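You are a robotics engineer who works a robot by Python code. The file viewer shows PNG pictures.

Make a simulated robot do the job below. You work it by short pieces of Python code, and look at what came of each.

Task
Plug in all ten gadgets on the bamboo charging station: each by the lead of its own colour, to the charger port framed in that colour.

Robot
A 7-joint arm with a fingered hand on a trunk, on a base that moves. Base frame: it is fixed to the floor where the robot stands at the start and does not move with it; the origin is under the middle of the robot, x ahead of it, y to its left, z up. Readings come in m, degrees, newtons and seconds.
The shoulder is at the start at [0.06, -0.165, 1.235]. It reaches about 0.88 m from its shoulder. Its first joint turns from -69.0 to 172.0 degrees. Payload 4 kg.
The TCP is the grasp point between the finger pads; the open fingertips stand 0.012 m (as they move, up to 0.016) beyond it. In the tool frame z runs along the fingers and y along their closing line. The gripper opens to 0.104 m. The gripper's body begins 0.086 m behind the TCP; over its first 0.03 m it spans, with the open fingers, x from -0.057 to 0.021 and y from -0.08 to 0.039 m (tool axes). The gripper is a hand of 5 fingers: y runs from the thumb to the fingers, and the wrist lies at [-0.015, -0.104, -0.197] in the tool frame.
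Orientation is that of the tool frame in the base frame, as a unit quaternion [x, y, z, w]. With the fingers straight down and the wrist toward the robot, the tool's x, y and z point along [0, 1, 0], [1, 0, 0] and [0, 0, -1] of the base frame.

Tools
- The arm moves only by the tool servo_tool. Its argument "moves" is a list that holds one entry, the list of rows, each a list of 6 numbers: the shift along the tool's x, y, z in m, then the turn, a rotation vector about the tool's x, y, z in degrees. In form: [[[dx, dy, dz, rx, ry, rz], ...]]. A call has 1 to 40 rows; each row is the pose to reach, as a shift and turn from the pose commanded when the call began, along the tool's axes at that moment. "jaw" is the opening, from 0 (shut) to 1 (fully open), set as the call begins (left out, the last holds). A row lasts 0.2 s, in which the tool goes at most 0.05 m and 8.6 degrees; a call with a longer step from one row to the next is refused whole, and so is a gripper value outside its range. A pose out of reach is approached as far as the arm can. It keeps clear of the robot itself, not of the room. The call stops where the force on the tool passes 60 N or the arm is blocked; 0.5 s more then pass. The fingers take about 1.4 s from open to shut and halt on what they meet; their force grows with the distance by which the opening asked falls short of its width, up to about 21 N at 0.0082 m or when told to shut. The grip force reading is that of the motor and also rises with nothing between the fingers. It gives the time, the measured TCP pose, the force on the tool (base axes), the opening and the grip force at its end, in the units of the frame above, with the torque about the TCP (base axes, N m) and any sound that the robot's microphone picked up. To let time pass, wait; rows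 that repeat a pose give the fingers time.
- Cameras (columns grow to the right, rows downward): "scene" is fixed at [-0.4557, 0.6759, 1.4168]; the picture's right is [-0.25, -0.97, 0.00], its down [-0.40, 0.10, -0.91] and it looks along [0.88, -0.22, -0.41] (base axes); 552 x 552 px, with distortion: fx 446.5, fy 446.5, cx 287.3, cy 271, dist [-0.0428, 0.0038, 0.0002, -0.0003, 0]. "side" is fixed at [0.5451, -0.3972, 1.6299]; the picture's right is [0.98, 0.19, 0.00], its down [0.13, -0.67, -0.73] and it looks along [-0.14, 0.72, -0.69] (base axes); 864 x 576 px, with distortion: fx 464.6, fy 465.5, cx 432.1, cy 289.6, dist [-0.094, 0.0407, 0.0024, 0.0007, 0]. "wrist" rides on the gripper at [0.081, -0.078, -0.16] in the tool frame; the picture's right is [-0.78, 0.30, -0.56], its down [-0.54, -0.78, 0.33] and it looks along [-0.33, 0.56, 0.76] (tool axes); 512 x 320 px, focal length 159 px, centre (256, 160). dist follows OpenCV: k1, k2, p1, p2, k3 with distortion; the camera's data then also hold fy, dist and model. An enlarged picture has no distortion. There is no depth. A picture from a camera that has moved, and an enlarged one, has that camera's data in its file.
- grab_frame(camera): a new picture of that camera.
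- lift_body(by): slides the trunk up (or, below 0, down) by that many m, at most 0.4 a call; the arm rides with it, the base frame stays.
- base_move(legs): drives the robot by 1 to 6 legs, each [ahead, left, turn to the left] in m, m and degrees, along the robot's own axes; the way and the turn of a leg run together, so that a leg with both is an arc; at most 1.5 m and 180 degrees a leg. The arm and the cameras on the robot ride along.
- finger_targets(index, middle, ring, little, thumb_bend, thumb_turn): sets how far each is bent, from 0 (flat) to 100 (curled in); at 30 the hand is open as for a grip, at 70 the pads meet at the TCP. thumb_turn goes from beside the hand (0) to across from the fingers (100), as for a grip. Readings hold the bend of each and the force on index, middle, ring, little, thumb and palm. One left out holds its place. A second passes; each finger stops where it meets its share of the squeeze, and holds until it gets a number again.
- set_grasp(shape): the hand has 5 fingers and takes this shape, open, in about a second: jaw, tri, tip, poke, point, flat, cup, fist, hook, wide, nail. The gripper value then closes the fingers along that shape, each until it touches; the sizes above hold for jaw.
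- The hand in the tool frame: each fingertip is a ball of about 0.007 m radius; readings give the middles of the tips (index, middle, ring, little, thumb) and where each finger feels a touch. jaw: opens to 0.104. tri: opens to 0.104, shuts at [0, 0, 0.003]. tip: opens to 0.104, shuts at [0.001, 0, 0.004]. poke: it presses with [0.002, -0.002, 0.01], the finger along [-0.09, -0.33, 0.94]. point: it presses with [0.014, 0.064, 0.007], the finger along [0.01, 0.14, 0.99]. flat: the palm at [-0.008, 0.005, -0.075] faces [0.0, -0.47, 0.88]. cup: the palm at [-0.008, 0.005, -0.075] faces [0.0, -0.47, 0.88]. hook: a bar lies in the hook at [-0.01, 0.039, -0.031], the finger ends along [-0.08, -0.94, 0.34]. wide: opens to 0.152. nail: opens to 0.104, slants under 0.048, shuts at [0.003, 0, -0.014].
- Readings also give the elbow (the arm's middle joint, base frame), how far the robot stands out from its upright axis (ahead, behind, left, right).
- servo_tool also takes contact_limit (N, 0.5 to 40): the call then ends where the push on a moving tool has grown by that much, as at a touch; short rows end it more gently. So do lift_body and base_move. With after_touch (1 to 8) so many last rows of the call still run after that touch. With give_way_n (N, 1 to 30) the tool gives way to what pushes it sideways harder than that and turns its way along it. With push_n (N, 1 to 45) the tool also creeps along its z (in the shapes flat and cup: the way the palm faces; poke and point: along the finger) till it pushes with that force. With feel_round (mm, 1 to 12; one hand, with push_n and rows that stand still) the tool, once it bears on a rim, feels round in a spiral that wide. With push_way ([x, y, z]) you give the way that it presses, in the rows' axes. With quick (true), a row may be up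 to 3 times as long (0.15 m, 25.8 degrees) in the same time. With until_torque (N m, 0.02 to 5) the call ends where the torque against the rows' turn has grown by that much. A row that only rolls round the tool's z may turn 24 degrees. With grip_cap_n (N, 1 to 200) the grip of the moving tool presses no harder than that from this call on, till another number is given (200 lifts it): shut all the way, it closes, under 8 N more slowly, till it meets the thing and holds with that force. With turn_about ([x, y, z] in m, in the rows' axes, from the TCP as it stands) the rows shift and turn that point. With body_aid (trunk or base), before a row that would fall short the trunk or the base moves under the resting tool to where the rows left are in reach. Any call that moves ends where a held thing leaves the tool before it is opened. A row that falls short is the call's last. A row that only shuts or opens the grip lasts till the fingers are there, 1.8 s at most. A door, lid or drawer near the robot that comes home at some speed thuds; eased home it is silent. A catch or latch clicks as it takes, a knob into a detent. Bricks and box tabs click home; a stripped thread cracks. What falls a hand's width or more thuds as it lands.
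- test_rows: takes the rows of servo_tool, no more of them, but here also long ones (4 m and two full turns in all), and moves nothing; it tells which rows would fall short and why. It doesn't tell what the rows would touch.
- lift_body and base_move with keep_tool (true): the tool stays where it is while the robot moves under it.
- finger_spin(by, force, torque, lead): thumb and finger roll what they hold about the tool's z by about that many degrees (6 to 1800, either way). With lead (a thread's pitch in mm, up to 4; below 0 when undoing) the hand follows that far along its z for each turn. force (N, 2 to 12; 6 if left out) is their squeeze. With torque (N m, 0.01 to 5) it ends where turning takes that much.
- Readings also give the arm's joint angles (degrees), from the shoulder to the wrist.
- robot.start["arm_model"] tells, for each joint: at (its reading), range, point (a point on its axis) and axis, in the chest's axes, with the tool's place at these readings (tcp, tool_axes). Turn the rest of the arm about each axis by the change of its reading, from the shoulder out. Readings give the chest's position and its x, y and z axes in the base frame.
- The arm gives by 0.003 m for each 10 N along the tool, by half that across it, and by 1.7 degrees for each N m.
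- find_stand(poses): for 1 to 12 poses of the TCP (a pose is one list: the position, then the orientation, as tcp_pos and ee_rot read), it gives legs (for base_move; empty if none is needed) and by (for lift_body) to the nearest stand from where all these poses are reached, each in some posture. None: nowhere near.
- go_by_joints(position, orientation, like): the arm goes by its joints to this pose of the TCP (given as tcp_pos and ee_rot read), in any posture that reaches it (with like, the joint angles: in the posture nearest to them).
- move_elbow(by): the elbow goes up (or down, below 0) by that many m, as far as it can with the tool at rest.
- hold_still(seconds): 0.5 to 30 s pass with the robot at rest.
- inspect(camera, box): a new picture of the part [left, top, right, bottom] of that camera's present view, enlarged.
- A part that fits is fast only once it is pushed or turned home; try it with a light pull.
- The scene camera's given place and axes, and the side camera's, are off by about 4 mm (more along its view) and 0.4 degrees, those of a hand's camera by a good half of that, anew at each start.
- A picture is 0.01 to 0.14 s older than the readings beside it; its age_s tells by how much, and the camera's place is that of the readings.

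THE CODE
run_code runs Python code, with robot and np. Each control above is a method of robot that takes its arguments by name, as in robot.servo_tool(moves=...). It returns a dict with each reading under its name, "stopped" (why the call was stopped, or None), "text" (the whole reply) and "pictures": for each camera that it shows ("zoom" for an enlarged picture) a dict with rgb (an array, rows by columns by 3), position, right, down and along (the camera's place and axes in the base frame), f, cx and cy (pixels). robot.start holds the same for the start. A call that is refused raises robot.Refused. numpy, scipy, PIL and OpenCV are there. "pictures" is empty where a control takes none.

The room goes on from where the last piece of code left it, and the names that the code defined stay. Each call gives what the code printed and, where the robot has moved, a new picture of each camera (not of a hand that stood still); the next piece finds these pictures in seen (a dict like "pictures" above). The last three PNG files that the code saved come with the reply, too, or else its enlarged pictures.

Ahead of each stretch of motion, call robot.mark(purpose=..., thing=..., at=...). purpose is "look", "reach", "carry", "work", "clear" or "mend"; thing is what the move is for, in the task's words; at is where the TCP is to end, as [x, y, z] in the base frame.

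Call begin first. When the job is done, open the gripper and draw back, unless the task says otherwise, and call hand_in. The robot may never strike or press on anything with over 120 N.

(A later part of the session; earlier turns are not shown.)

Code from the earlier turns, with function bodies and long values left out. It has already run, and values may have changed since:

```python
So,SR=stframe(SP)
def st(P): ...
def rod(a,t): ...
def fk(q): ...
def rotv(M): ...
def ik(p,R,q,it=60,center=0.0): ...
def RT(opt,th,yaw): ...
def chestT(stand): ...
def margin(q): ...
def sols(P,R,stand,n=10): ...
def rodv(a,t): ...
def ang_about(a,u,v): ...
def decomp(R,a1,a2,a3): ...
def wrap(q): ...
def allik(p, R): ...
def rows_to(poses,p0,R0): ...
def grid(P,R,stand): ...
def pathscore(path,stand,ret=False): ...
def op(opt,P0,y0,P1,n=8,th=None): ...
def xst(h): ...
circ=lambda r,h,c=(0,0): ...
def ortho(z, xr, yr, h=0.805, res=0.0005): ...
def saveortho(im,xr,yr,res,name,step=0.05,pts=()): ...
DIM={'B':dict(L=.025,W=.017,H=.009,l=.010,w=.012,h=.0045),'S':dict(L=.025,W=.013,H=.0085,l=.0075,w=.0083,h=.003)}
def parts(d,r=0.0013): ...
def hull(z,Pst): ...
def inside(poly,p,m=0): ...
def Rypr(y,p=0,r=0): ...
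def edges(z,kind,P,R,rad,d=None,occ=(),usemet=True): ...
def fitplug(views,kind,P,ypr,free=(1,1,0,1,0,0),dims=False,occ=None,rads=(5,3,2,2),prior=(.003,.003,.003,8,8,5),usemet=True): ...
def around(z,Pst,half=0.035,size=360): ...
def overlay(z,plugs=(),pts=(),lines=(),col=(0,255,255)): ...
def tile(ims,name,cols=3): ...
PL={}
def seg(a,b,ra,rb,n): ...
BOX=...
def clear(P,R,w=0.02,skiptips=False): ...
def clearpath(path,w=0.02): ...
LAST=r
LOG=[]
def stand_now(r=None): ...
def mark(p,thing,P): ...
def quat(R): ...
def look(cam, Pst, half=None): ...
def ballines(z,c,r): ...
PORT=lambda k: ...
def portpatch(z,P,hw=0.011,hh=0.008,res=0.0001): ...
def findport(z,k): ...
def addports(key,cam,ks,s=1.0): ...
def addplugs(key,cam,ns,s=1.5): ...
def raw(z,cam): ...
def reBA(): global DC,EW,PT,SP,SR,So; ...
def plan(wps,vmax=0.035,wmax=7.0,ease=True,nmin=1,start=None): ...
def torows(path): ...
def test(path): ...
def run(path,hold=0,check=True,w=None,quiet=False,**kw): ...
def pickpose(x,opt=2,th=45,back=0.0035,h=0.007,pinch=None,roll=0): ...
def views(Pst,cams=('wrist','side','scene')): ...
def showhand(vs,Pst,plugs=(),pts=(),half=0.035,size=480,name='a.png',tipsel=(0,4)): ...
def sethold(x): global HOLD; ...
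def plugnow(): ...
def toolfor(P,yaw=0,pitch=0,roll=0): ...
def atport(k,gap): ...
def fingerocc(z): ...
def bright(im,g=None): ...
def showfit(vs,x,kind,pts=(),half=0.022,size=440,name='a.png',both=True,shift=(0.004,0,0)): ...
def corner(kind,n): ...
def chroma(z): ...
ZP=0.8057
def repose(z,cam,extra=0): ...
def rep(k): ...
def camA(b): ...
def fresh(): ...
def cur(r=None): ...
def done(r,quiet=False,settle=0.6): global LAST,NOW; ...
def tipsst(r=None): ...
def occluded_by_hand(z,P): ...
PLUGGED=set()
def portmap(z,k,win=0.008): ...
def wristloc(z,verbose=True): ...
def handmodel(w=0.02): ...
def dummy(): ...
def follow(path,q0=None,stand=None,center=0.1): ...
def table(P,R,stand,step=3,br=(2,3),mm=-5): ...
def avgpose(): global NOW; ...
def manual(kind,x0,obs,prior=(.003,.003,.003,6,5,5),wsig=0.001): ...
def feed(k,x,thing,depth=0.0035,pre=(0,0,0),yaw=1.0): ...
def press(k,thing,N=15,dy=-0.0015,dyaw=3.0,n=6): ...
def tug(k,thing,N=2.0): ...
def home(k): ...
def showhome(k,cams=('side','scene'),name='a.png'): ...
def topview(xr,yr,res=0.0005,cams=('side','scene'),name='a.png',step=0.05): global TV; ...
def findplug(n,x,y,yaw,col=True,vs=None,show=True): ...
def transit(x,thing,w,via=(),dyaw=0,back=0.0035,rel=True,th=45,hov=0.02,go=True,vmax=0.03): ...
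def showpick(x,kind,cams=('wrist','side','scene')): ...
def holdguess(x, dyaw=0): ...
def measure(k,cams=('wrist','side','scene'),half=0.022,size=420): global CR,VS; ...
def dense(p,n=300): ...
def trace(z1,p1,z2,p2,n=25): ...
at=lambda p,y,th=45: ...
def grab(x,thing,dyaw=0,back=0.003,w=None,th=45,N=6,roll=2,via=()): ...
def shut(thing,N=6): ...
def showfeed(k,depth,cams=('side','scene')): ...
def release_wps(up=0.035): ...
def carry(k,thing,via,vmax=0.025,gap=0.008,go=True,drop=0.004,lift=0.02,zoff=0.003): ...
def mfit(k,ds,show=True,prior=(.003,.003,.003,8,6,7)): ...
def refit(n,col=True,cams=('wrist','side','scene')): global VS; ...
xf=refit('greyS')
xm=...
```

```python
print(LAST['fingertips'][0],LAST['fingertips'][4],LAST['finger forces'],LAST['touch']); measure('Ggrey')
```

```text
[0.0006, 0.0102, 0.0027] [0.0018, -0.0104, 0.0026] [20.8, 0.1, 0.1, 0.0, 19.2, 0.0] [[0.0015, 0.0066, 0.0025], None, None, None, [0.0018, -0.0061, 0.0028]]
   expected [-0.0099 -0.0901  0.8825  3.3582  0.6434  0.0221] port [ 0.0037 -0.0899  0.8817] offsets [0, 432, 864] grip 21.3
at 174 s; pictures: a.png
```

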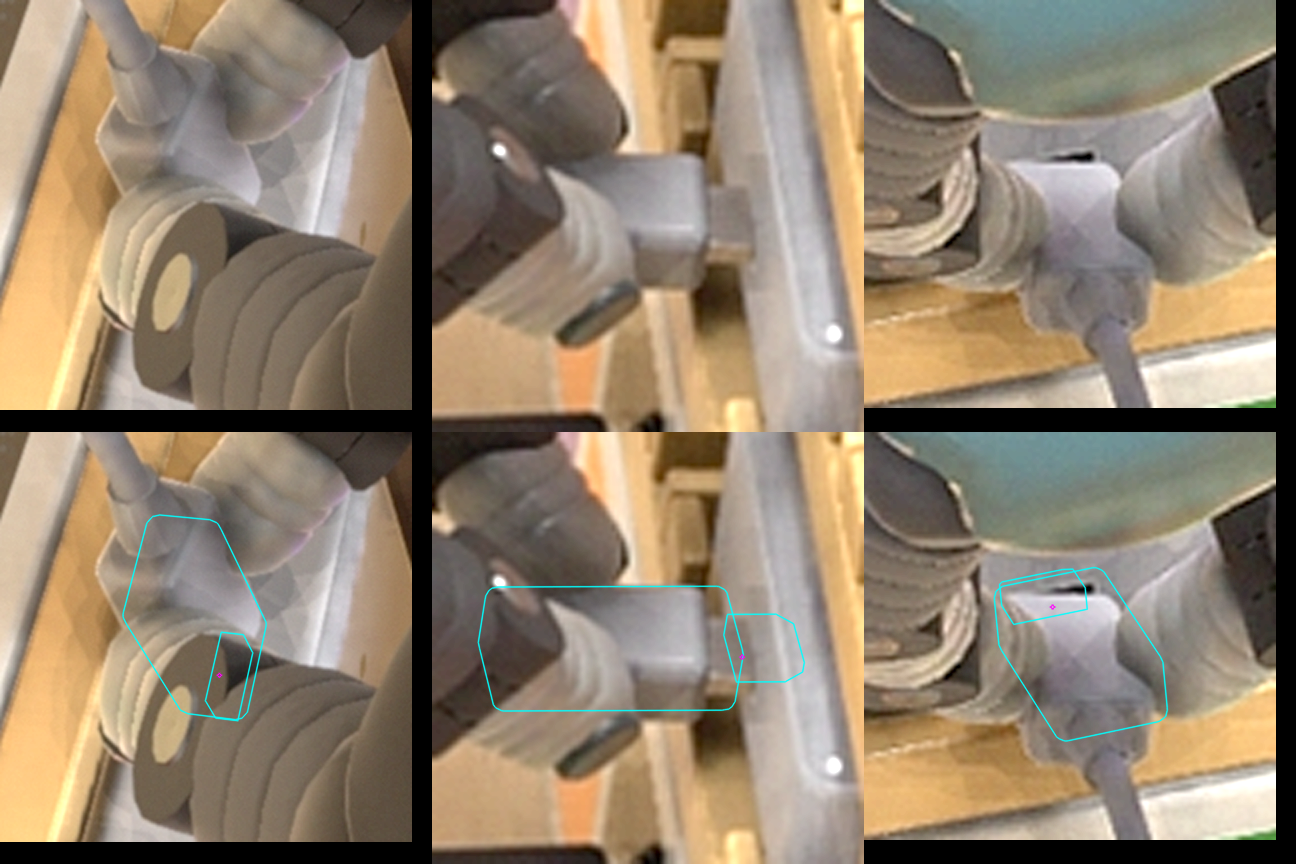

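```python
xm=mfit('Ggrey',[dict(rtr=(167,157),rtl=(213,65),rbr=(98,143),ftl=(259,183)),dict(ftl=(266,159),ftr=(271,233),fbr=(264,285)),dict(rtl=(170,268),rtr=(286,272),rbr=(281,330),rbl=(166,325))])
print(plugnow(), PORT('Ggrey'), DIM, LAST['fingertips'], LAST['finger forces'])
```

```text
res [-0.8  0.3 -0.9 -0.4  1.5 -0.6  0.2  0.5  0.3 -0.7  0.1  1.2 -0.4 -0.2  1.9  0.6 -1.4 -1.3 -1.8 -1.   1.2  1.3] wrist shift [ 0.2 -0.5  0.3]
   fit [-0.0127 -0.0883  0.8811 -2.105  -0.7327  9.8694] tip vs port [ 2.9  0.8 -0.3]
[-0.0099 -0.0901  0.8825  3.3582  0.6434  0.0221] [ 0.0037 -0.0899  0.8817] {'B': {'L': 0.0253, 'W': 0.016, 'H': 0.0083, 'l': 0.0085, 'w': 0.0117, 'h': 0.0043}, 'S': {'L': 0.025, 'W': 0.0123, 'H': 0.008, 'l': 0.0068, 'w': 0.0081, 'h': 0.0026}} [[0.0006, 0.0102, 0.0027], [-0.0077, -0.003, -0.0585], [-0.0252, -0.0038, -0.0656], [-0.0373, -0.0054, -0.0712], [0.0018, -0.0104, 0.0026]] [20.8, 0.1, 0.1, 0.0, 19.2, 0.0]
at 174 s; pictures: a.png
```

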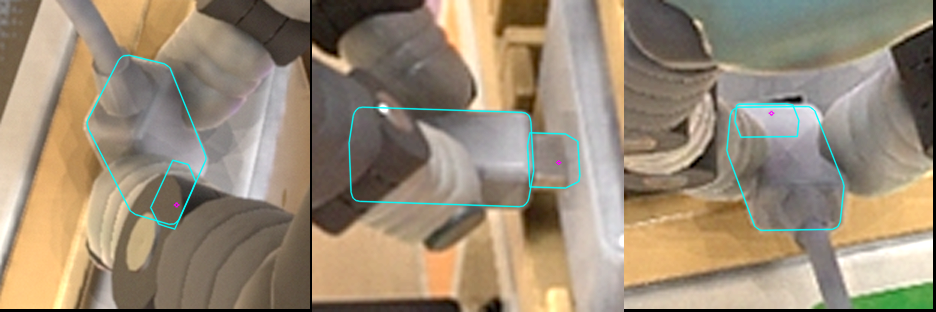

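```python
def straighten(k,xm,thing,N=15,gain=(1,1,0.9),extra=(0,0,0),n=5,steps=4,go=True):
    d=DIM['B' if k[0]=='C' else 'S']; P,R=cur(); piv=PORT(k).copy()
    path=[]
    for s in np.linspace(0,1,steps+1)[1:]:
        Q=Rypr(-xm[3]*gain[0]*s,-xm[4]*gain[1]*s,-xm[5]*gain[2]*s); path.append((piv+Q@(P-piv)+np.array(extra)*s,Q@R))
    print('clear',{a:float(v) for a,v in clearpath(path).items() if v<0.03},'shift',((path[-1][0]-P)*1000).round(1),test(path)[:40])
    if not go: return
    mark('work',thing,P+[0.004,0,0]); run(path,hold=n,quiet=True,push_n=N,push_way=[float(a) for a in np.array([1.,0,0])@R]); avgpose(); print('   press: F',(np.array(LAST['ft_force'])@SR).round(1)); rep(k); return 'snap' in LAST['text']
sethold(xm)
ok=straighten('Ggrey',xm,'grey small plug into the grey gadget',N=15,gain=(1.3,1,0.9),extra=(0,-0.0005,0.0003)); print(ok, LAST['text'][-600:])
```

```text
clear {'station': 0.0119, 'shelf': 0.0036, 'gadgets': 0.0057} shift [ 0.1 -0.5  0.5] every row is in reach
    mean force: [-11.29, -0.59, 2.0] / heard: snap
   press: F [-13.3   0.9   2.8]
   tip vs port mm [ 7.2  0.9 -1. ] (home at 6.8) ypr [ 0.7 -0.5  1.2] ff 19.5 17.6 tq [-0.03  0.06 -0.03]
True ], [-0.0077, -0.003, -0.0585], [-0.0252, -0.0038, -0.0656], [-0.0373, -0.0054, -0.0712], [0.0011, -0.0106, 0.0011]]
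touch: [[0.001, 0.0073, 0.0037], -, -, -, [0.0025, -0.0062, 0.0026]]
joint angles: [-4.6, 19.2, 7.4, 92.7, -149.5, 40.4, 106.9]
elbow: [0.2664, 0.3005, 1.0664]
joints allow a turn about the tool's z of: [60.0, -260.0]
trunk travel left (down, up): [-0.883, 0.027]
robot x, y, heading: [0.0076, 0.417, 55.3]
stands out: [0.549, 0.24, 0.24, 0.366]
chest position: [0.0077, 0.414, 1.3887]
chest axes: [[0.5691, 0.8223, 0.0007], [-0.8223, 0.5691, 0.0005], [0.0, -0.0008, 1.0]]
heard: snap
at 176 s; pictures: scene, wrist, side
```

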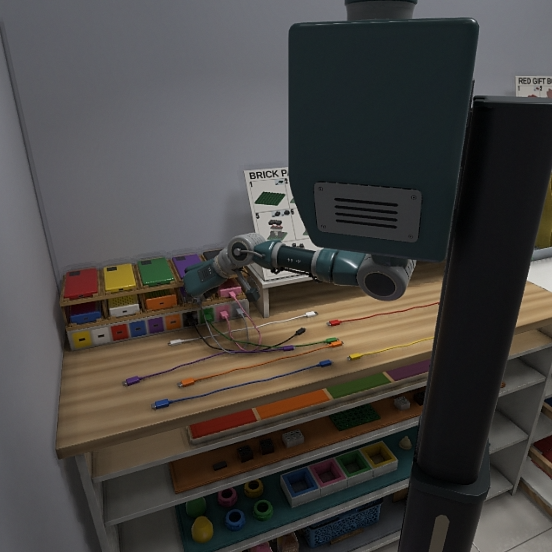

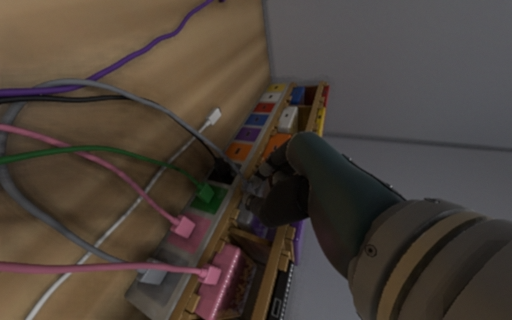

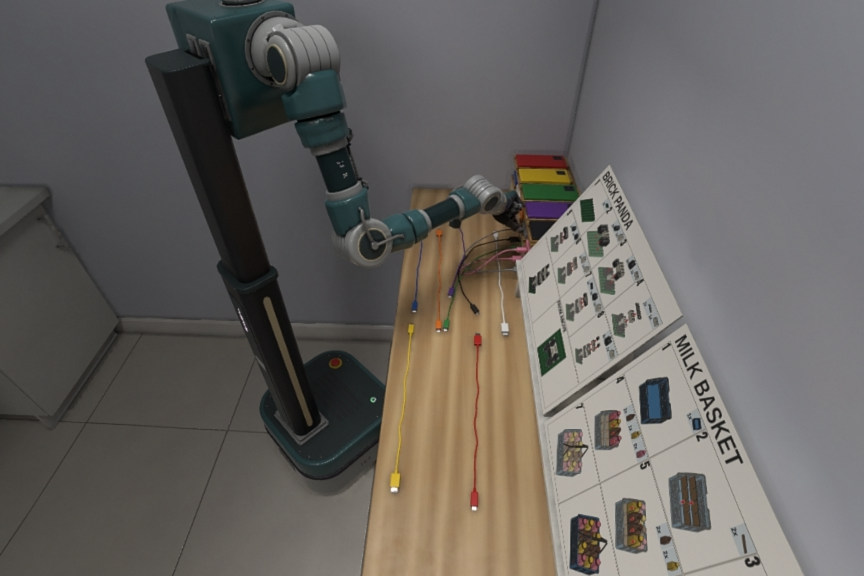

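```python
tug('Ggrey','grey small plug in the grey gadget'); PLUGGED.add('Ggrey')
topview((-0.33,0.02),(-0.47,0.2),0.0007,('side','scene'))
```

```text
mean force: [0.12, 2.58, 2.47]
   tug: F [3.7 2.1 2.4]
   tip vs port mm [5.9 0.8 1.6] (home at 6.8) ypr [ 0.5 -1.2  1.1] ff 13.7 15.3 tq [-0.07 -0.03 -0.01]
at 177 s; pictures: scene, wrist, side, a.png
```

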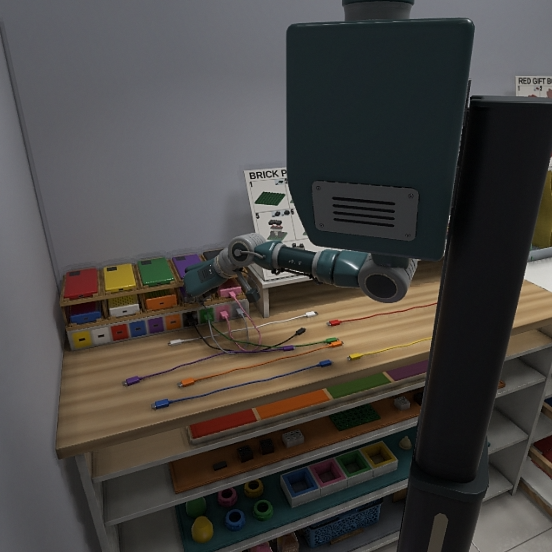

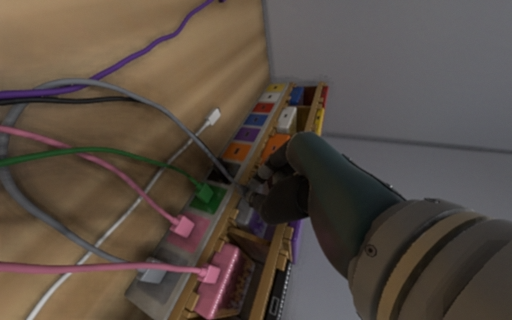

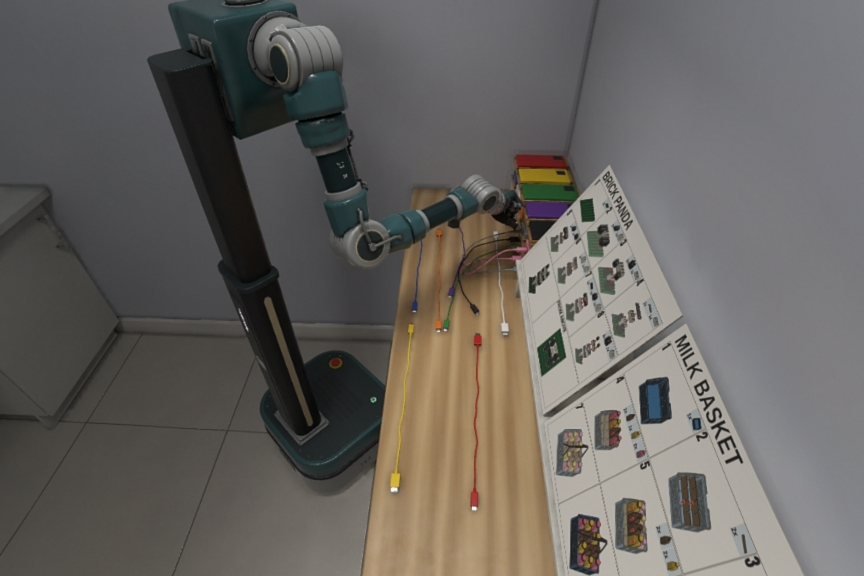

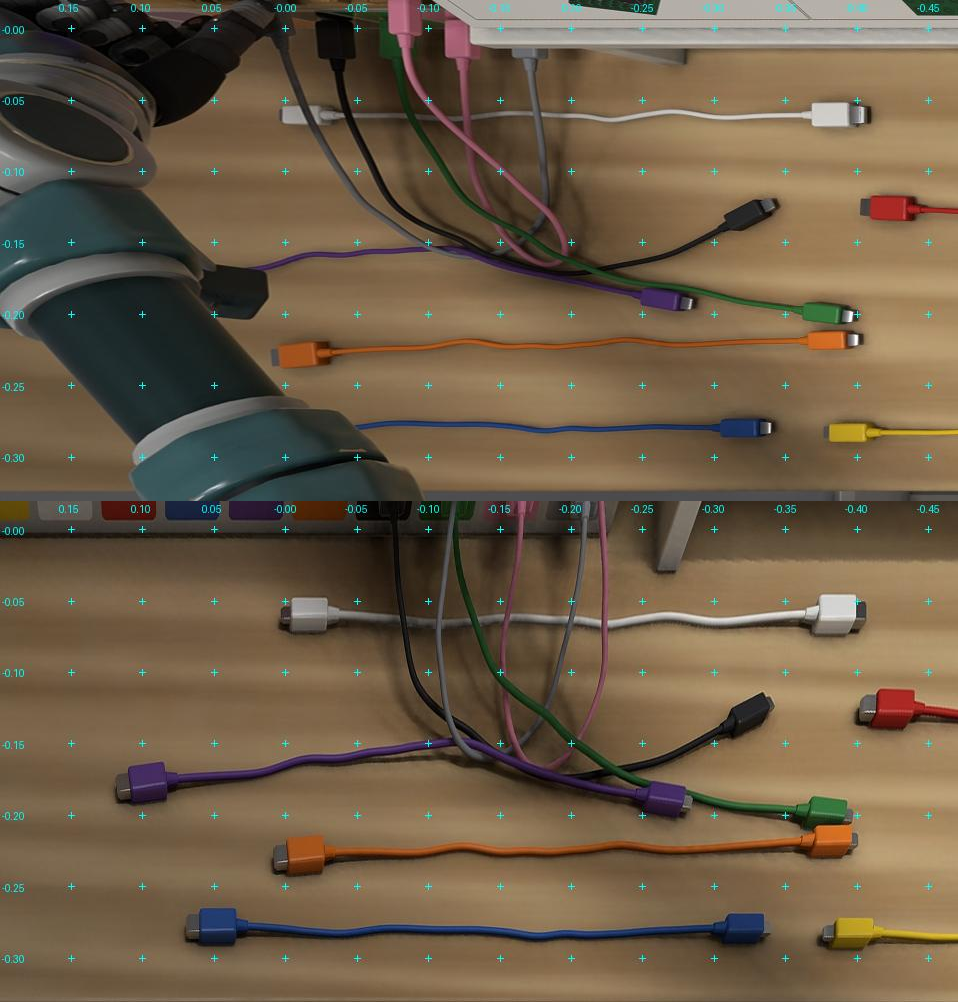

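```python
print(list(PL.keys()))
findplug('blackS',-0.130,-0.322,-63,col=False)
print(BOX)
```

```text
['pinkB', 'greenB', 'blueB', 'orangeS', 'blueS', 'yellowS', 'whiteB', 'whiteS', 'blackB', 'blackS', 'greyB', 'greyS', 'purpleB', 'purpleS', 'orangeB', 'redB', 'redS', 'pinkS', 'greenS', 'yellowB']
blackS [ -0.1305  -0.3228   0.8057 -62.5677   0.       0.    ] [42, 39] 0.54
{'bench': ([-0.325, -1.2, 0.5], [0.2, 0.25, np.float64(0.8010328165268839)]), 'wall': ([-1, 0.247, 0], [0.3, 0.4, 2]), 'riser': ([-0.035, -1.1, 0.8975], [0.2, -0.2566, 0.91]), 'leg': ([-0.022, -0.276, 0.79], [0.2, -0.26, 0.9]), 'station': ([0, -0.228, 0.79], [0.17, 0.228, 0.871]), 'shelf': ([0, -0.228, 0.927], [0.17, 0.228, 0.9425]), 'gadgets': ([0.003, -0.228, 0.79], [0.17, 0.228, 0.952])}
at 177 s; pictures: b.png
```

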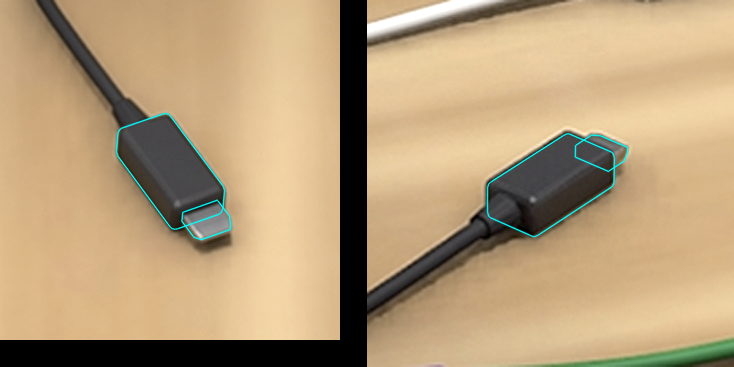

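```python
via=[at([-0.105,-0.19,0.935],-30),at([-0.135,-0.29,0.895],-55)]
p=transit(PL['blackS'],'black small plug',0.024,via=via,go=False); dummy()
```

```text
17 {'bench': 0.0118, 'wall': 0.291, 'riser': 0.07, 'leg': 0.0784, 'station': 0.0575, 'shelf': 0.033, 'gadgets': 0.0359, 'board': 0.0832}
would fall short: row 6, 7, 8, 9, 10, 11, 12, 13, 14, 15, 16, 17 (row 6: joint 5 at its end (1 is at the shoulder); short by 0.005 m and 2.0 degrees; another posture of the arm reaches the last pose; with body_aid the robot looks for a place from which the rows are in reach)
(array([  -5.,   17.,    9.,   94., -151.,   41.,  106.]), True, array([-0.38, -0.39,  1.06]))
(array([ -10.,   10.,   12.,  109., -161.,   50.,  111.]), True, array([-0.43, -0.38,  1.06]))
(array([  -7.,  -23.,   35.,  118., -164.,   46.,   90.]), np.False_, array([-0.56, -0.25,  1.07]))
(array([  -7.,  -23.,   46.,  124., -164.,   37.,   93.]), np.False_, array([-0.55, -0.25,  1.07]))
(array([  11.,  -23.,   72.,  130., -164.,   24.,   78.]), np.False_, array([-0.49, -0.19,  1.07]))
(array([  15.,  -23.,   81.,  112., -164.,   17.,   77.]), np.False_, array([-0.48, -0.17,  1.08]))
at 177 s; pictures: scene, wrist, side, a.png
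```

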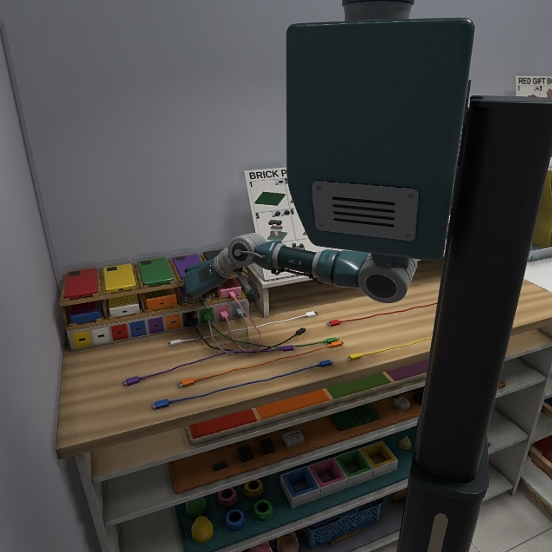

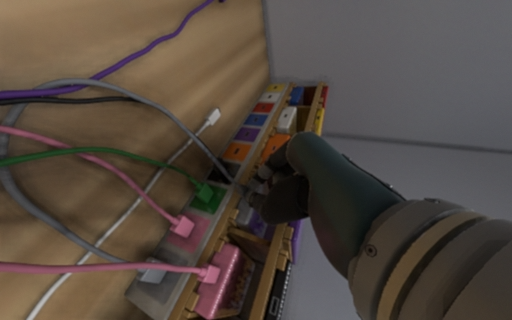

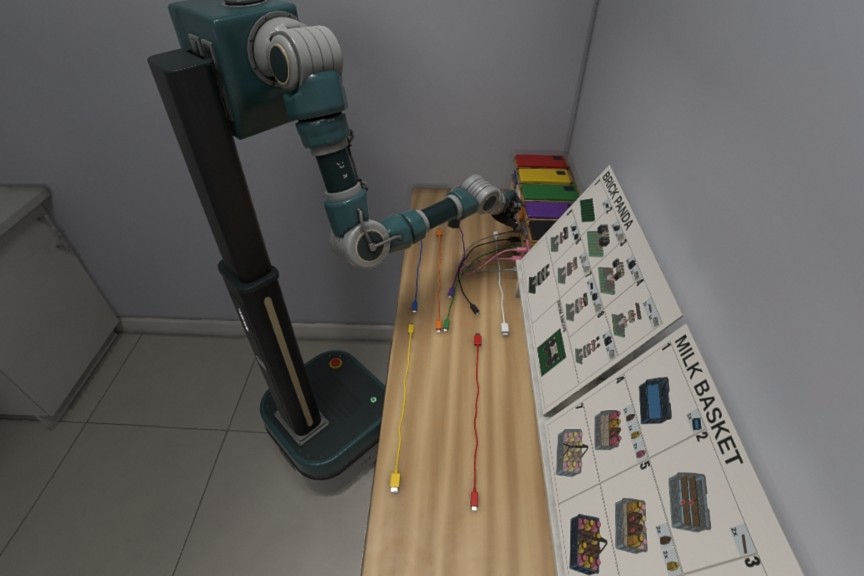

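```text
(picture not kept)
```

```python
am=robot.start['arm_model']; print(am)
print(stand_now())
```

```text
{'at': [140.77, -12.59, -68.74, 99.38, 106.74, -105.13, 116.73], 'range': [[-66.0, 170.0], [-23.0, 147.0], [-147.0, 147.0], [2.0, 144.0], [-164.0, 164.0], [-115.0, 115.0], [-172.0, 172.0]], 'point': [[0.0584, -0.0951, 0.0], [0.0584, -0.1651, 0.0], [0.1212, -0.1429, 0.0772], [0.2597, -0.0728, 0.2587], [0.2189, 0.0227, 0.2685], [0.1092, 0.2103, 0.257], [0.1423, 0.2103, 0.2131]], 'axis': [[0.0, -1.0, -0.0001], [0.7754, 0.0, -0.6315], [0.6163, 0.2179, 0.7568], [-0.6727, -0.3539, 0.6498], [-0.5044, 0.8619, -0.0527], [0.7122, 0.4497, 0.539], [0.603, 0.0012, -0.7978]], 'slides': [False, False, False, False, False, False, False], 'tcp': [0.2139, 0.2255, 0.0599], 'tool_axes': [[-0.0006, 1.0, 0.001], [1.0, 0.0006, 0.0014], [0.0014, 0.001, -1.0]]}
(np.float64(-0.6102965141659357), np.float64(-0.24408845634832171), np.float64(46.86525958165599), np.float64(1.3878))
at 177 s; pictures: none, as the robot has not moved
```

```python
prev=None
for r in LOG:
    if 'joint angles' in r:
        q=np.round(r['joint angles']).astype(int)
        if prev is None or np.abs(q-prev).max()>12:
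            P,R=cur(r); l=R[:,1]; print(r['time'],P.round(2),'yaw',round(np.degrees(np.arctan2(-l[0],l[1]))),q,'elb',st(r['elbow']).round(2),'chest z',r['chest position'][2]); prev=q
```

```text
6.1 [-0.63  0.07  1.3 ] yaw -43 [ 141  -13  -69   99  107 -105  117] elb [-0.38 -0.1   1.49] chest z 1.2357
14.6 [-0.14 -0.27  0.88] yaw -84 [  25   54  -78  103    9 -108   88] elb [-0.2  -0.42  1.19] chest z 1.3896
18.4 [-0.14 -0.28  0.81] yaw -84 [  22   47  -79   90    6 -100   90] elb [-0.21 -0.41  1.16] chest z 1.3896
23.5 [-0.04 -0.2   0.83] yaw -4 [ 30  66 -95  91 -49 -41  78] elb [-0.18 -0.46  1.26] chest z 1.389
31.5 [-0.01 -0.2   0.84] yaw 4 [ 32  67 -95  85 -67 -32  93] elb [-0.18 -0.47  1.26] chest z 1.3904
39.6 [-0.17 -0.37  0.83] yaw 82 [  46   69 -138   64 -159  -67  126] elb [-0.17 -0.46  1.29] chest z 1.3913
46.9 [-0.03 -0.15  0.84] yaw -8 [  40   61 -102   91  -36  -46   72] elb [-0.16 -0.43  1.24] chest z 1.3899
51.6 [-0.01 -0.15  0.84] yaw 2 [  39   63 -100   85  -53  -33   84] elb [-0.16 -0.44  1.25] chest z 1.3895
59.1 [-0.19 -0.42  0.82] yaw -100 [ 14  62 -82 101  17 -98 110] elb [-0.21 -0.48  1.22] chest z 1.39
67.0 [-0.04 -0.18  0.89] yaw 0 [ 37  73 -97 101 -43 -38  69] elb [-0.17 -0.48  1.29] chest z 1.389
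69.6 [-0.09 -0.21  0.83] yaw 38 [  34   72 -104   83 -127  -34  128] elb [-0.18 -0.48  1.28] chest z 1.389
77.5 [-0.16 -0.36  0.85] yaw -92 [  15   59  -75  103   10 -104   97] elb [-0.21 -0.46  1.2 ] chest z 1.3889
79.6 [-0.19 -0.33  0.82] yaw -68 [ 14  55 -87 103  -9 -99  92] elb [-0.22 -0.46  1.18] chest z 1.3889
84.7 [-0.16 -0.37  0.81] yaw -49 [ 12  63 -95 102 -27 -86  94] elb [-0.21 -0.49  1.22] chest z 1.388
91.4 [-0.03 -0.18  0.88] yaw 0 [ 32  73 -91  99 -49 -36  76] elb [-0.17 -0.49  1.29] chest z 1.3874
103.5 [-0.1  -0.54  0.82] yaw -90 [ 15  75 -91  92   9 -74 108] elb [-0.2  -0.51  1.28] chest z 1.3843
113.4 [-0.09 -0.36  1.  ] yaw 22 [  -2  106  -81  108 -111  -51  125] elb [-0.21 -0.53  1.46] chest z 1.3902
119.0 [-0.04 -0.06  0.83] yaw 0 [ 19  51 -64  84 -38 -29  50] elb [-0.21 -0.43  1.17] chest z 1.3856
132.3 [-0.21 -0.47  0.83] yaw 89 [-37  49  12  56 -68  92 -28] elb [-0.34 -0.58  1.2 ] chest z 1.3889
142.1 [-0.03 -0.11  0.84] yaw -1 [ -10   14    9   88 -146   24  101] elb [-0.42 -0.4   1.06] chest z 1.3896
159.1 [-0.23  0.06  0.83] yaw 107 [ 28  23 -36  51 -87  82   9] elb [-0.25 -0.27  1.11] chest z 1.3861
168.4 [-0.03 -0.09  0.89] yaw 0 [ -10   15    9   96 -152   32  108] elb [-0.41 -0.4   1.06] chest z 1.3871
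at 177 s; pictures: none, as the robot has not moved
```

```python
def jsim(q0,q1,n=12,w=0.03,verbose=True):
    c,Rc=chestT(stand_now()); out=[]
    for s in np.linspace(0,1,n+1):
        q=q0+(q1-q0)*s; t,M,ps,ax=fk(q); P=Rc@t+c; R=Rc@M; out.append((P,R)); cl=clear(P,R,w); k=min(cl,key=cl.get)
        if verbose: print(round(s,2),P.round(3),'z-axis',R[:,2].round(2),'wrist',(Rc@ps[5]+c).round(2),'elb',(Rc@ps[3]+c).round(2),k,round(cl[k],3))
    return out
def qfor(P,R,like,center=0.0):
    c,Rc=chestT(stand_now()); return ik((P-c)@Rc,Rc.T@R,np.radians(like),center=center)
P,R=cur(); Pa=P+[-0.05,0,0.06]
qa,ok=qfor(Pa,R,LAST['joint angles']); print(np.degrees(qa).round(),ok)
Pb,Rb=at([-0.14,-0.30,0.89],-58); qb,ok=qfor(Pb,Rb,[14,58,-87,103,-12,-97,92]); print(np.degrees(qb).round(),ok)
o=jsim(qa,qb)
```

```text
[ -11.   15.    9.  111. -158.   51.  113.] True
[ 21.  65. -86. 116. -11. -96.  80.] True
0.0 [-0.064 -0.09   0.95 ] z-axis [ 0.68 -0.01 -0.74] wrist [-0.18 -0.19  1.11] elb [-0.41 -0.41  1.06] shelf 0.053
0.08 [-0.088 -0.004  0.998] z-axis [ 0.69  0.29 -0.66] wrist [-0.19 -0.16  1.12] elb [-0.39 -0.41  1.07] gadgets 0.085
0.17 [-0.124  0.057  1.046] z-axis [ 0.64  0.53 -0.56] wrist [-0.2  -0.14  1.13] elb [-0.36 -0.41  1.07] gadgets 0.136
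0.25 [-0.158  0.092  1.086] z-axis [ 0.57  0.68 -0.46] wrist [-0.22 -0.12  1.13] elb [-0.34 -0.41  1.08] wall 0.128
0.33 [-0.184  0.109  1.113] z-axis [ 0.51  0.77 -0.39] wrist [-0.23 -0.11  1.12] elb [-0.31 -0.42  1.09] wall 0.114
0.42 [-0.195  0.112  1.122] z-axis [ 0.48  0.8  -0.37] wrist [-0.25 -0.1   1.12] elb [-0.29 -0.42  1.11] wall 0.112
0.5 [-0.194  0.105  1.112] z-axis [ 0.48  0.78 -0.41] wrist [-0.26 -0.11  1.11] elb [-0.27 -0.43  1.12] wall 0.119
0.58 [-0.183  0.086  1.082] z-axis [ 0.5   0.71 -0.5 ] wrist [-0.28 -0.12  1.1 ] elb [-0.25 -0.43  1.14] wall 0.138
0.67 [-0.167  0.052  1.036] z-axis [ 0.53  0.57 -0.63] wrist [-0.29 -0.13  1.08] elb [-0.24 -0.44  1.15] wall 0.172
0.75 [-0.151 -0.004  0.982] z-axis [ 0.54  0.35 -0.76] wrist [-0.29 -0.15  1.07] elb [-0.22 -0.45  1.17] shelf 0.14
0.83 [-0.139 -0.083  0.932] z-axis [ 0.52  0.07 -0.85] wrist [-0.3  -0.18  1.06] elb [-0.21 -0.46  1.19] bench 0.111
0.92 [-0.134 -0.184  0.898] z-axis [ 0.47 -0.27 -0.84] wrist [-0.3  -0.21  1.05] elb [-0.2  -0.47  1.22] bench 0.082
1.0 [-0.14  -0.298  0.893] z-axis [ 0.37 -0.6  -0.71] wrist [-0.3  -0.24  1.04] elb [-0.19 -0.48  1.24] riser 0.074
at 177 s; pictures: none, as the robot has not moved
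```

```python
def tpath(x,via,dyaw=0,back=0.0035,th=45,hov=0.02,vmax=0.03):
    xp=x.copy(); xp[3]+=dyaw; Pp,Rp=pickpose(xp,h=hov,back=back,th=th); p=Rypr(xp[3])[:,0]; Pp=Pp-p*0.004
    wps=release_wps()+list(via)+[(Pp+[0,0,0.025]-p*0.008,Rp),(Pp,Rp)]
    return [cur()]*2+plan(wps,vmax=vmax,wmax=7)
for th,yw in [(60,0),(75,0),(85,0),(75,-15),(85,-15),(75,15),(85,15),(30,-20),(15,-20)]:
    via=[at([-0.085,-0.14,0.96],yw,th),at([-0.12,-0.23,0.935],-35,th*0.7+45*0.3),at([-0.135,-0.29,0.895],-55)]
    p=tpath(PL['blackS'],via); print(th,yw,len(p),test(p)[:150].replace('\n',' '))
```

```text
60 0 20 would fall short: row 9, 10, 11, 12, 13, 14, 15, 16, 17, 18, 19, 20 (row 9: the arm would meet the robot's body; short by 0.006 m and 2.0 degrees; ano
75 0 23 would fall short: row 11, 12, 13, 14, 15, 16, 17, 18, 19, 20, 21, 22, 23 (row 11: the arm would meet the robot's body; short by 0.004 m and 2.0 degree
85 0 25 would fall short: row 13 (row 13: the arm would meet the robot's body; short by 0.012 m and 4.0 degrees; another posture of the arm reaches the last p
75 -15 21 would fall short: row 7, 8, 9, 10, 11, 12, 13, 14, 15, 16, 17, 18, 19, 20, 21 (row 7: the arm would meet the robot's body; short by 0.006 m and 3.0 de
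85 -15 23 would fall short: row 8, 9, 10, 11, 12, 13, 14, 15, 16, 17, 18, 19, 20, 21, 22, 23 (row 8: the arm would meet the robot's body; short by 0.01 m and 8.
75 15 25 would fall short: row 14, 15, 16, 17, 18, 19, 20, 21, 22, 23, 24, 25 (row 14: the arm would meet the robot's body; short by 0.008 m and 5.0 degrees; a
85 15 27 would fall short: row 16 (row 16: the arm would meet the robot's body; short by 0.014 m and 7.0 degrees; another posture of the arm reaches the last p
30 -20 19 would fall short: row 7, 8, 9, 10, 11, 12, 13, 14, 15, 16, 17, 18, 19 (row 7: joint 5 at its end (1 is at the shoulder); short by 0.008 m and 3.0 degr
15 -20 21 would fall short: row 13, 14, 15, 16, 17, 18, 19, 20, 21 (row 13: joint 5 at its end (1 is at the shoulder); short by 0.02 m and 4.0 degrees; another
at 177 s; pictures: scene, wrist, side
```

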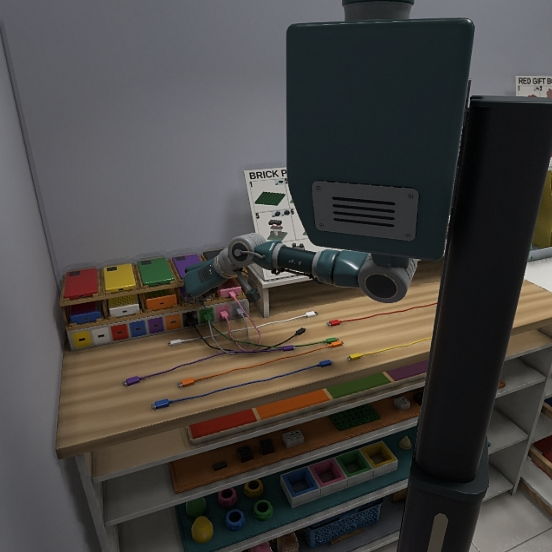

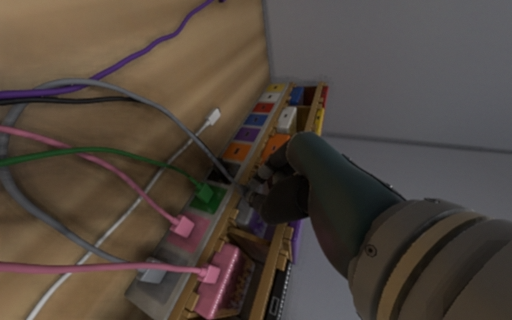

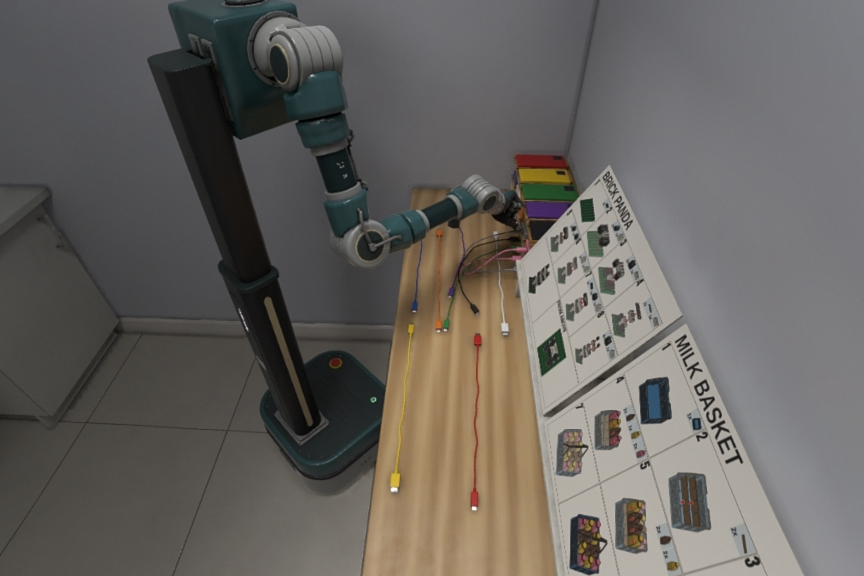

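```python
P,R=cur(); res=[]
c0,Rc0=chestT(stand_now())
for ya,tha in [(0,45),(0,60),(-10,60),(-10,45),(0,70)]:
  Pa,Ra=at([-0.06,-0.10,0.935],ya,tha); qa,ok=qfor(Pa,Ra,LAST['joint angles'])
  for pb,yb in [([-0.09,-0.2,0.95],0),([-0.1,-0.22,0.95],-15),([-0.11,-0.25,0.94],-30),([-0.10,-0.22,0.95],10)]:
    for like in ([37,73,-97,101,-43,-38,69],[15,45,-55,105,-25,-38,45],[5,30,-30,110,0,-38,0]):
      Pb,Rb=at(pb,yb); qb,ok2=qfor(Pb,Rb,like); o=jsim(qa,qb,verbose=False); Ps=np.array([a[0] for a in o]); L=np.linalg.norm(np.diff(Ps,axis=0),axis=1).sum()
      res.append((round(L-np.linalg.norm(Ps[-1]-Ps[0]),3),ya,tha,yb,ok and ok2,np.degrees(qa).round(),np.degrees(qb).round(),min(clearpath(o).values()),Ps[6].round(2)))
for r in sorted(res,key=lambda r:r[0])[:14]: print(r)
```

```text
(np.float64(0.038), 0, 70, 10, True, array([ -19.,    2.,   11.,  104., -164.,   12.,   91.]), array([-50.,  61.,   6., 118., -15., -14.,  10.]), np.float64(0.049), array([-0.06, -0.17,  0.99]))
(np.float64(0.044), 0, 60, 10, True, array([ -17.,    4.,   12.,  108., -164.,   26.,  100.]), array([-50.,  61.,   6., 118., -15., -14.,  10.]), np.float64(0.0521), array([-0.08, -0.14,  0.99]))
(np.float64(0.076), 0, 45, 10, True, array([ -14.,   12.,   11.,  110., -159.,   43.,  113.]), array([-50.,  61.,   6., 118., -15., -14.,  10.]), np.float64(0.0524), array([-0.1 , -0.12,  1.  ]))
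(np.float64(0.096), 0, 70, 0, True, array([ -19.,    2.,   11.,  104., -164.,   12.,   91.]), array([-39.,  57.,  -2., 120., -14., -28.,  11.]), np.float64(0.0492), array([-0.05, -0.13,  1.02]))
(np.float64(0.102), -10, 60, 10, True, array([  -9.,  -19.,   26.,  108., -164.,   28.,   78.]), array([-50.,  61.,   6., 118., -15., -14.,  10.]), np.float64(0.038), array([-0.04, -0.16,  1.03]))
(np.float64(0.125), 0, 60, 0, True, array([ -17.,    4.,   12.,  108., -164.,   26.,  100.]), array([-39.,  57.,  -2., 120., -14., -28.,  11.]), np.float64(0.0521), array([-0.07, -0.11,  1.03]))
(np.float64(0.135), 0, 70, -15, True, array([ -19.,    2.,   11.,  104., -164.,   12.,   91.]), array([-38.,  49.,  -3., 124., -19., -43.,  15.]), np.float64(0.0511), array([-0.05, -0.14,  1.04]))
(np.float64(0.137), -10, 45, 10, np.False_, array([  -4.,  -17.,   30.,  111., -164.,   49.,   89.]), array([-50.,  61.,   6., 118., -15., -14.,  10.]), np.float64(0.0404), array([-0.05, -0.13,  1.05]))
(np.float64(0.148), 0, 70, -30, True, array([ -19.,    2.,   11.,  104., -164.,   12.,   91.]), array([-37.,  39.,  -3., 124., -26., -54.,  17.]), np.float64(0.0519), array([-0.05, -0.15,  1.05]))
(np.float64(0.167), 0, 60, -15, True, array([ -17.,    4.,   12.,  108., -164.,   26.,  100.]), array([-38.,  49.,  -3., 124., -19., -43.,  15.]), np.float64(0.0521), array([-0.06, -0.11,  1.05]))
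(np.float64(0.168), 0, 45, 0, True, array([ -14.,   12.,   11.,  110., -159.,   43.,  113.]), array([-39.,  57.,  -2., 120., -14., -28.,  11.]), np.float64(0.0524), array([-0.09, -0.08,  1.04]))
(np.float64(0.18), -10, 60, 0, True, array([  -9.,  -19.,   26.,  108., -164.,   28.,   78.]), array([-39.,  57.,  -2., 120., -14., -28.,  11.]), np.float64(0.0381), array([-0.03, -0.12,  1.06]))
(np.float64(0.183), 0, 60, -30, True, array([ -17.,    4.,   12.,  108., -164.,   26.,  100.]), array([-37.,  39.,  -3., 124., -26., -54.,  17.]), np.float64(0.0521), array([-0.06, -0.12,  1.06]))
(np.float64(0.207), -10, 60, -30, True, array([  -9.,  -19.,   26.,  108., -164.,   28.,   78.]), array([-37.,  39.,  -3., 124., -26., -54.,  17.]), np.float64(0.041), array([-0.03, -0.15,  1.08]))
at 177 s; pictures: none, as the robot has not moved
```

```python
TV=[look('scene',[-0.177,0.096,ZP])]
findplug('purpleB',-0.177,0.096,97)
via=[at([-0.11,-0.02,0.93],35),at([-0.16,0.05,0.89],72)]
p=transit(PL['purpleB'],'purple big plug',0.028,via=via,dyaw=-8,go=False)
```

```text
purpleB [-0.1772  0.0969  0.8057 98.1431  0.      0.    ] [60] 0.27
20 {'bench': 0.0118, 'wall': 0.1488, 'riser': 0.1285, 'leg': 0.1367, 'station': 0.0558, 'shelf': 0.0219, 'gadgets': 0.0215, 'board': 0.1357}
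every row is in reach
(array([  -5.,   17.,    9.,   94., -151.,   41.,  106.]), True, array([-0.38, -0.39,  1.06]))
(array([ -11.,   14.,   10.,  108., -154.,   49.,  108.]), True, array([-0.41, -0.4 ,  1.06]))
(array([ -11.,   24.,    2.,  106., -133.,   45.,   92.]), True, array([-0.37, -0.44,  1.08]))
(array([  -4.,   32.,   -8.,   99., -111.,   46.,   73.]), True, array([-0.32, -0.44,  1.1 ]))
(array([  6.,  32., -16.,  87., -97.,  56.,  51.]), True, array([-0.29, -0.4 ,  1.1 ]))
(array([ 19.,  26., -25.,  67., -90.,  69.,  30.]), True, array([-0.26, -0.33,  1.1 ]))
(array([ 28.,  20., -29.,  46., -89.,  73.,  15.]), True, array([-0.26, -0.27,  1.11]))
at 177 s; pictures: scene, wrist, side, b.png
```

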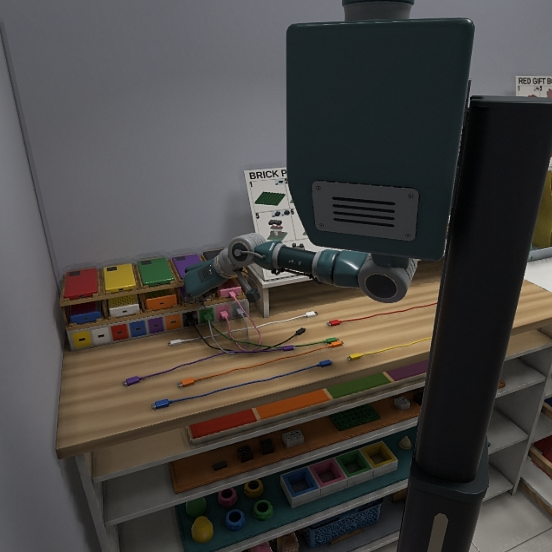

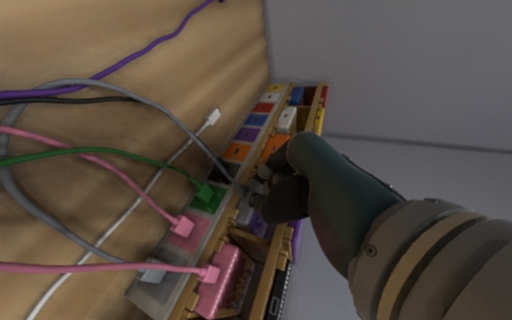

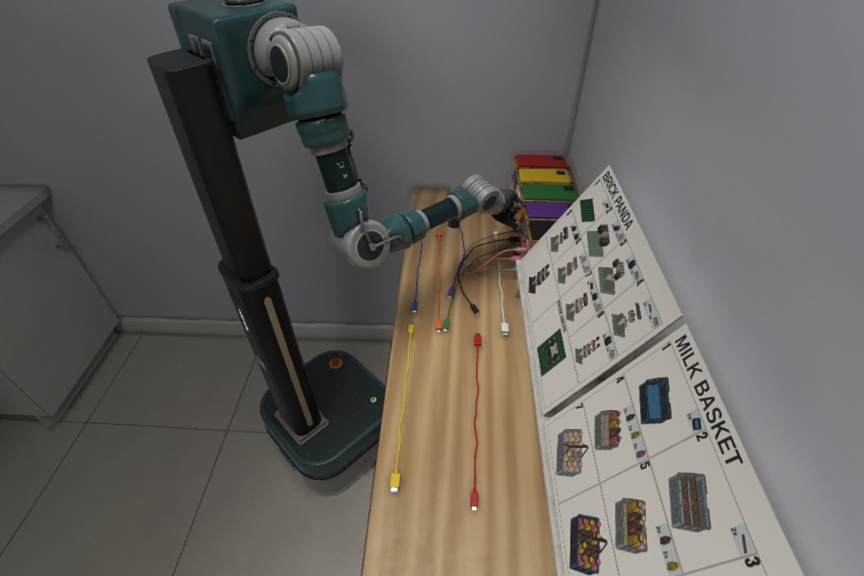

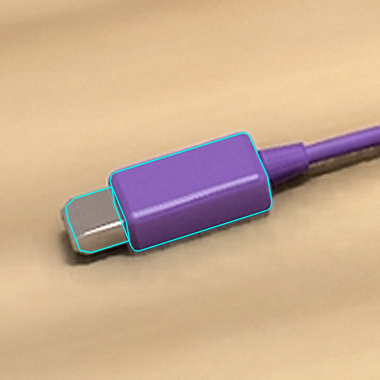

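```python
xp=PL['purpleB'].copy(); xp[3]-=8; print({k:round(float(v),4) for k,v in clear(*pickpose(xp,h=0.0068,back=0.003,roll=2),0.028).items()})
transit(PL['purpleB'],'purple big plug',0.028,via=via,dyaw=-8)
xf=refit('purpleB',True,('wrist','scene'))
```

```text
{'bench': -0.0007, 'wall': 0.1443, 'riser': 0.1542, 'leg': 0.1597, 'station': 0.0519, 'shelf': 0.0117, 'gadgets': 0.0133, 'board': 0.1659}
20 {'bench': 0.0118, 'wall': 0.1488, 'riser': 0.1285, 'leg': 0.1367, 'station': 0.0558, 'shelf': 0.0219, 'gadgets': 0.0215, 'board': 0.1357}
t 182.0 | P [-0.1814  0.0863  0.8222] (settled [-0.8 -1.1  1.1] ) F [-0.   0.4  0. ] w 0.028 grip 0.1 q [ 28  20 -28  47 -89  73  15] elb [-0.26 -0.27  1.11]
    off mm [-3.3 -0.8 -1.9] deg [-0.2  0.8 -0.1]
purpleB [-0.1772  0.0969  0.8057 98.1431  0.      0.    ] -> [-0.1771  0.0993  0.8057 98.5353  0.      0.    ] [54, 40] 0.24
at 182 s; pictures: scene, wrist, side, a.png
```

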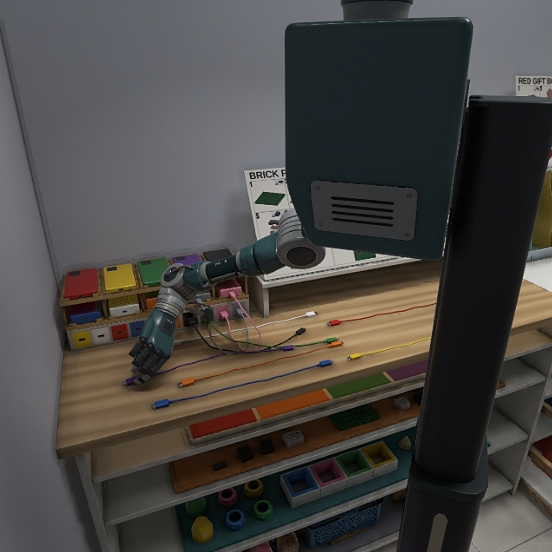

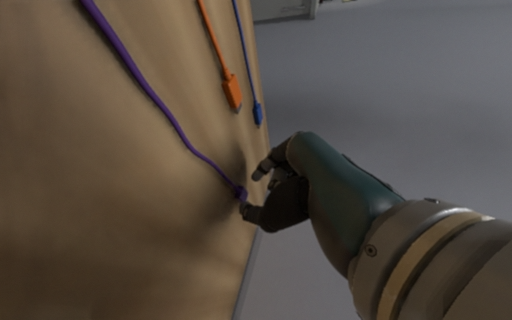

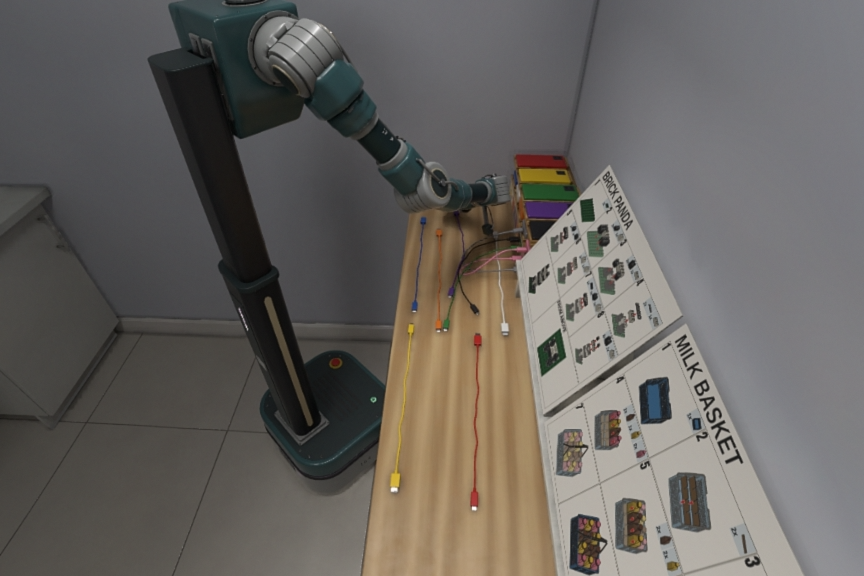

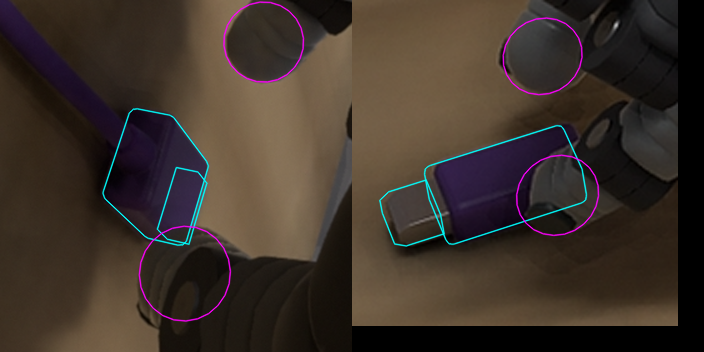

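```python
x=PL['purpleB'].copy(); x[1]=0.0973; T_='purple big plug'
grab(x,T_,dyaw=-8); shut(T_); print(holdguess(x), LAST['fingertips'][4])
p=carry('Cpurple',T_,[([-0.135,0.085,0.85],55),([-0.085,0.045,0.85],15)],go=False)
showfit([look(c,x[:3]) for c in ('scene',)],plugnow(),'B',[],both=True,size=360)
```

```text
near: [-1.4 -0.6  1.2] F [-0.8 -0.9 -0.1]
    mean force: [-0.23, -1.46, 3.73]
down: [ 0.3 -0.2 -0.8] F [-0.5 -1.9  6. ] tips z [0.8077 0.8086] ff [0.1, 0.0, 0.1, 0.1, 5.7, 0.2]
    mean force: [-0.8, -1.01, 6.52]
shut: grip 20.5 ff [26.9, 0.1, 0.0, 0.1, 21.1, 0.0] tips z [0.8073 0.8107] apart 0.0273 F [-1.4  0.1  5.7]
[-0.1801  0.0973  0.8057 90.2318  0.      0.    ] [-0.001, -0.0132, 0.0019]
17 {'bench': 0.0281, 'station': 0.0236, 'shelf': 0.0295, 'gadgets': 0.0259} home clear 0.0044
every row is in reach
(array([ 26.,  21., -27.,  51., -88.,  72.,  20.]), True, array([-0.26, -0.28,  1.11]))
(array([ 16.,  24., -23.,  68., -91.,  56.,  38.]), True, array([-0.28, -0.33,  1.09]))
(array([  10.,   25.,  -21.,   76., -101.,   39.,   57.]), True, array([-0.3 , -0.36,  1.09]))
(array([   3.,   21.,  -16.,   83., -128.,   28.,   86.]), True, array([-0.34, -0.37,  1.07]))
(array([   0.,    7.,   -0.,   84., -155.,   28.,  101.]), True, array([-0.41, -0.32,  1.05]))
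(array([   5.,    2.,    7.,   76., -162.,   25.,  103.]), True, array([-0.41, -0.29,  1.05]))
at 186 s; pictures: scene, wrist, side, a.png
```

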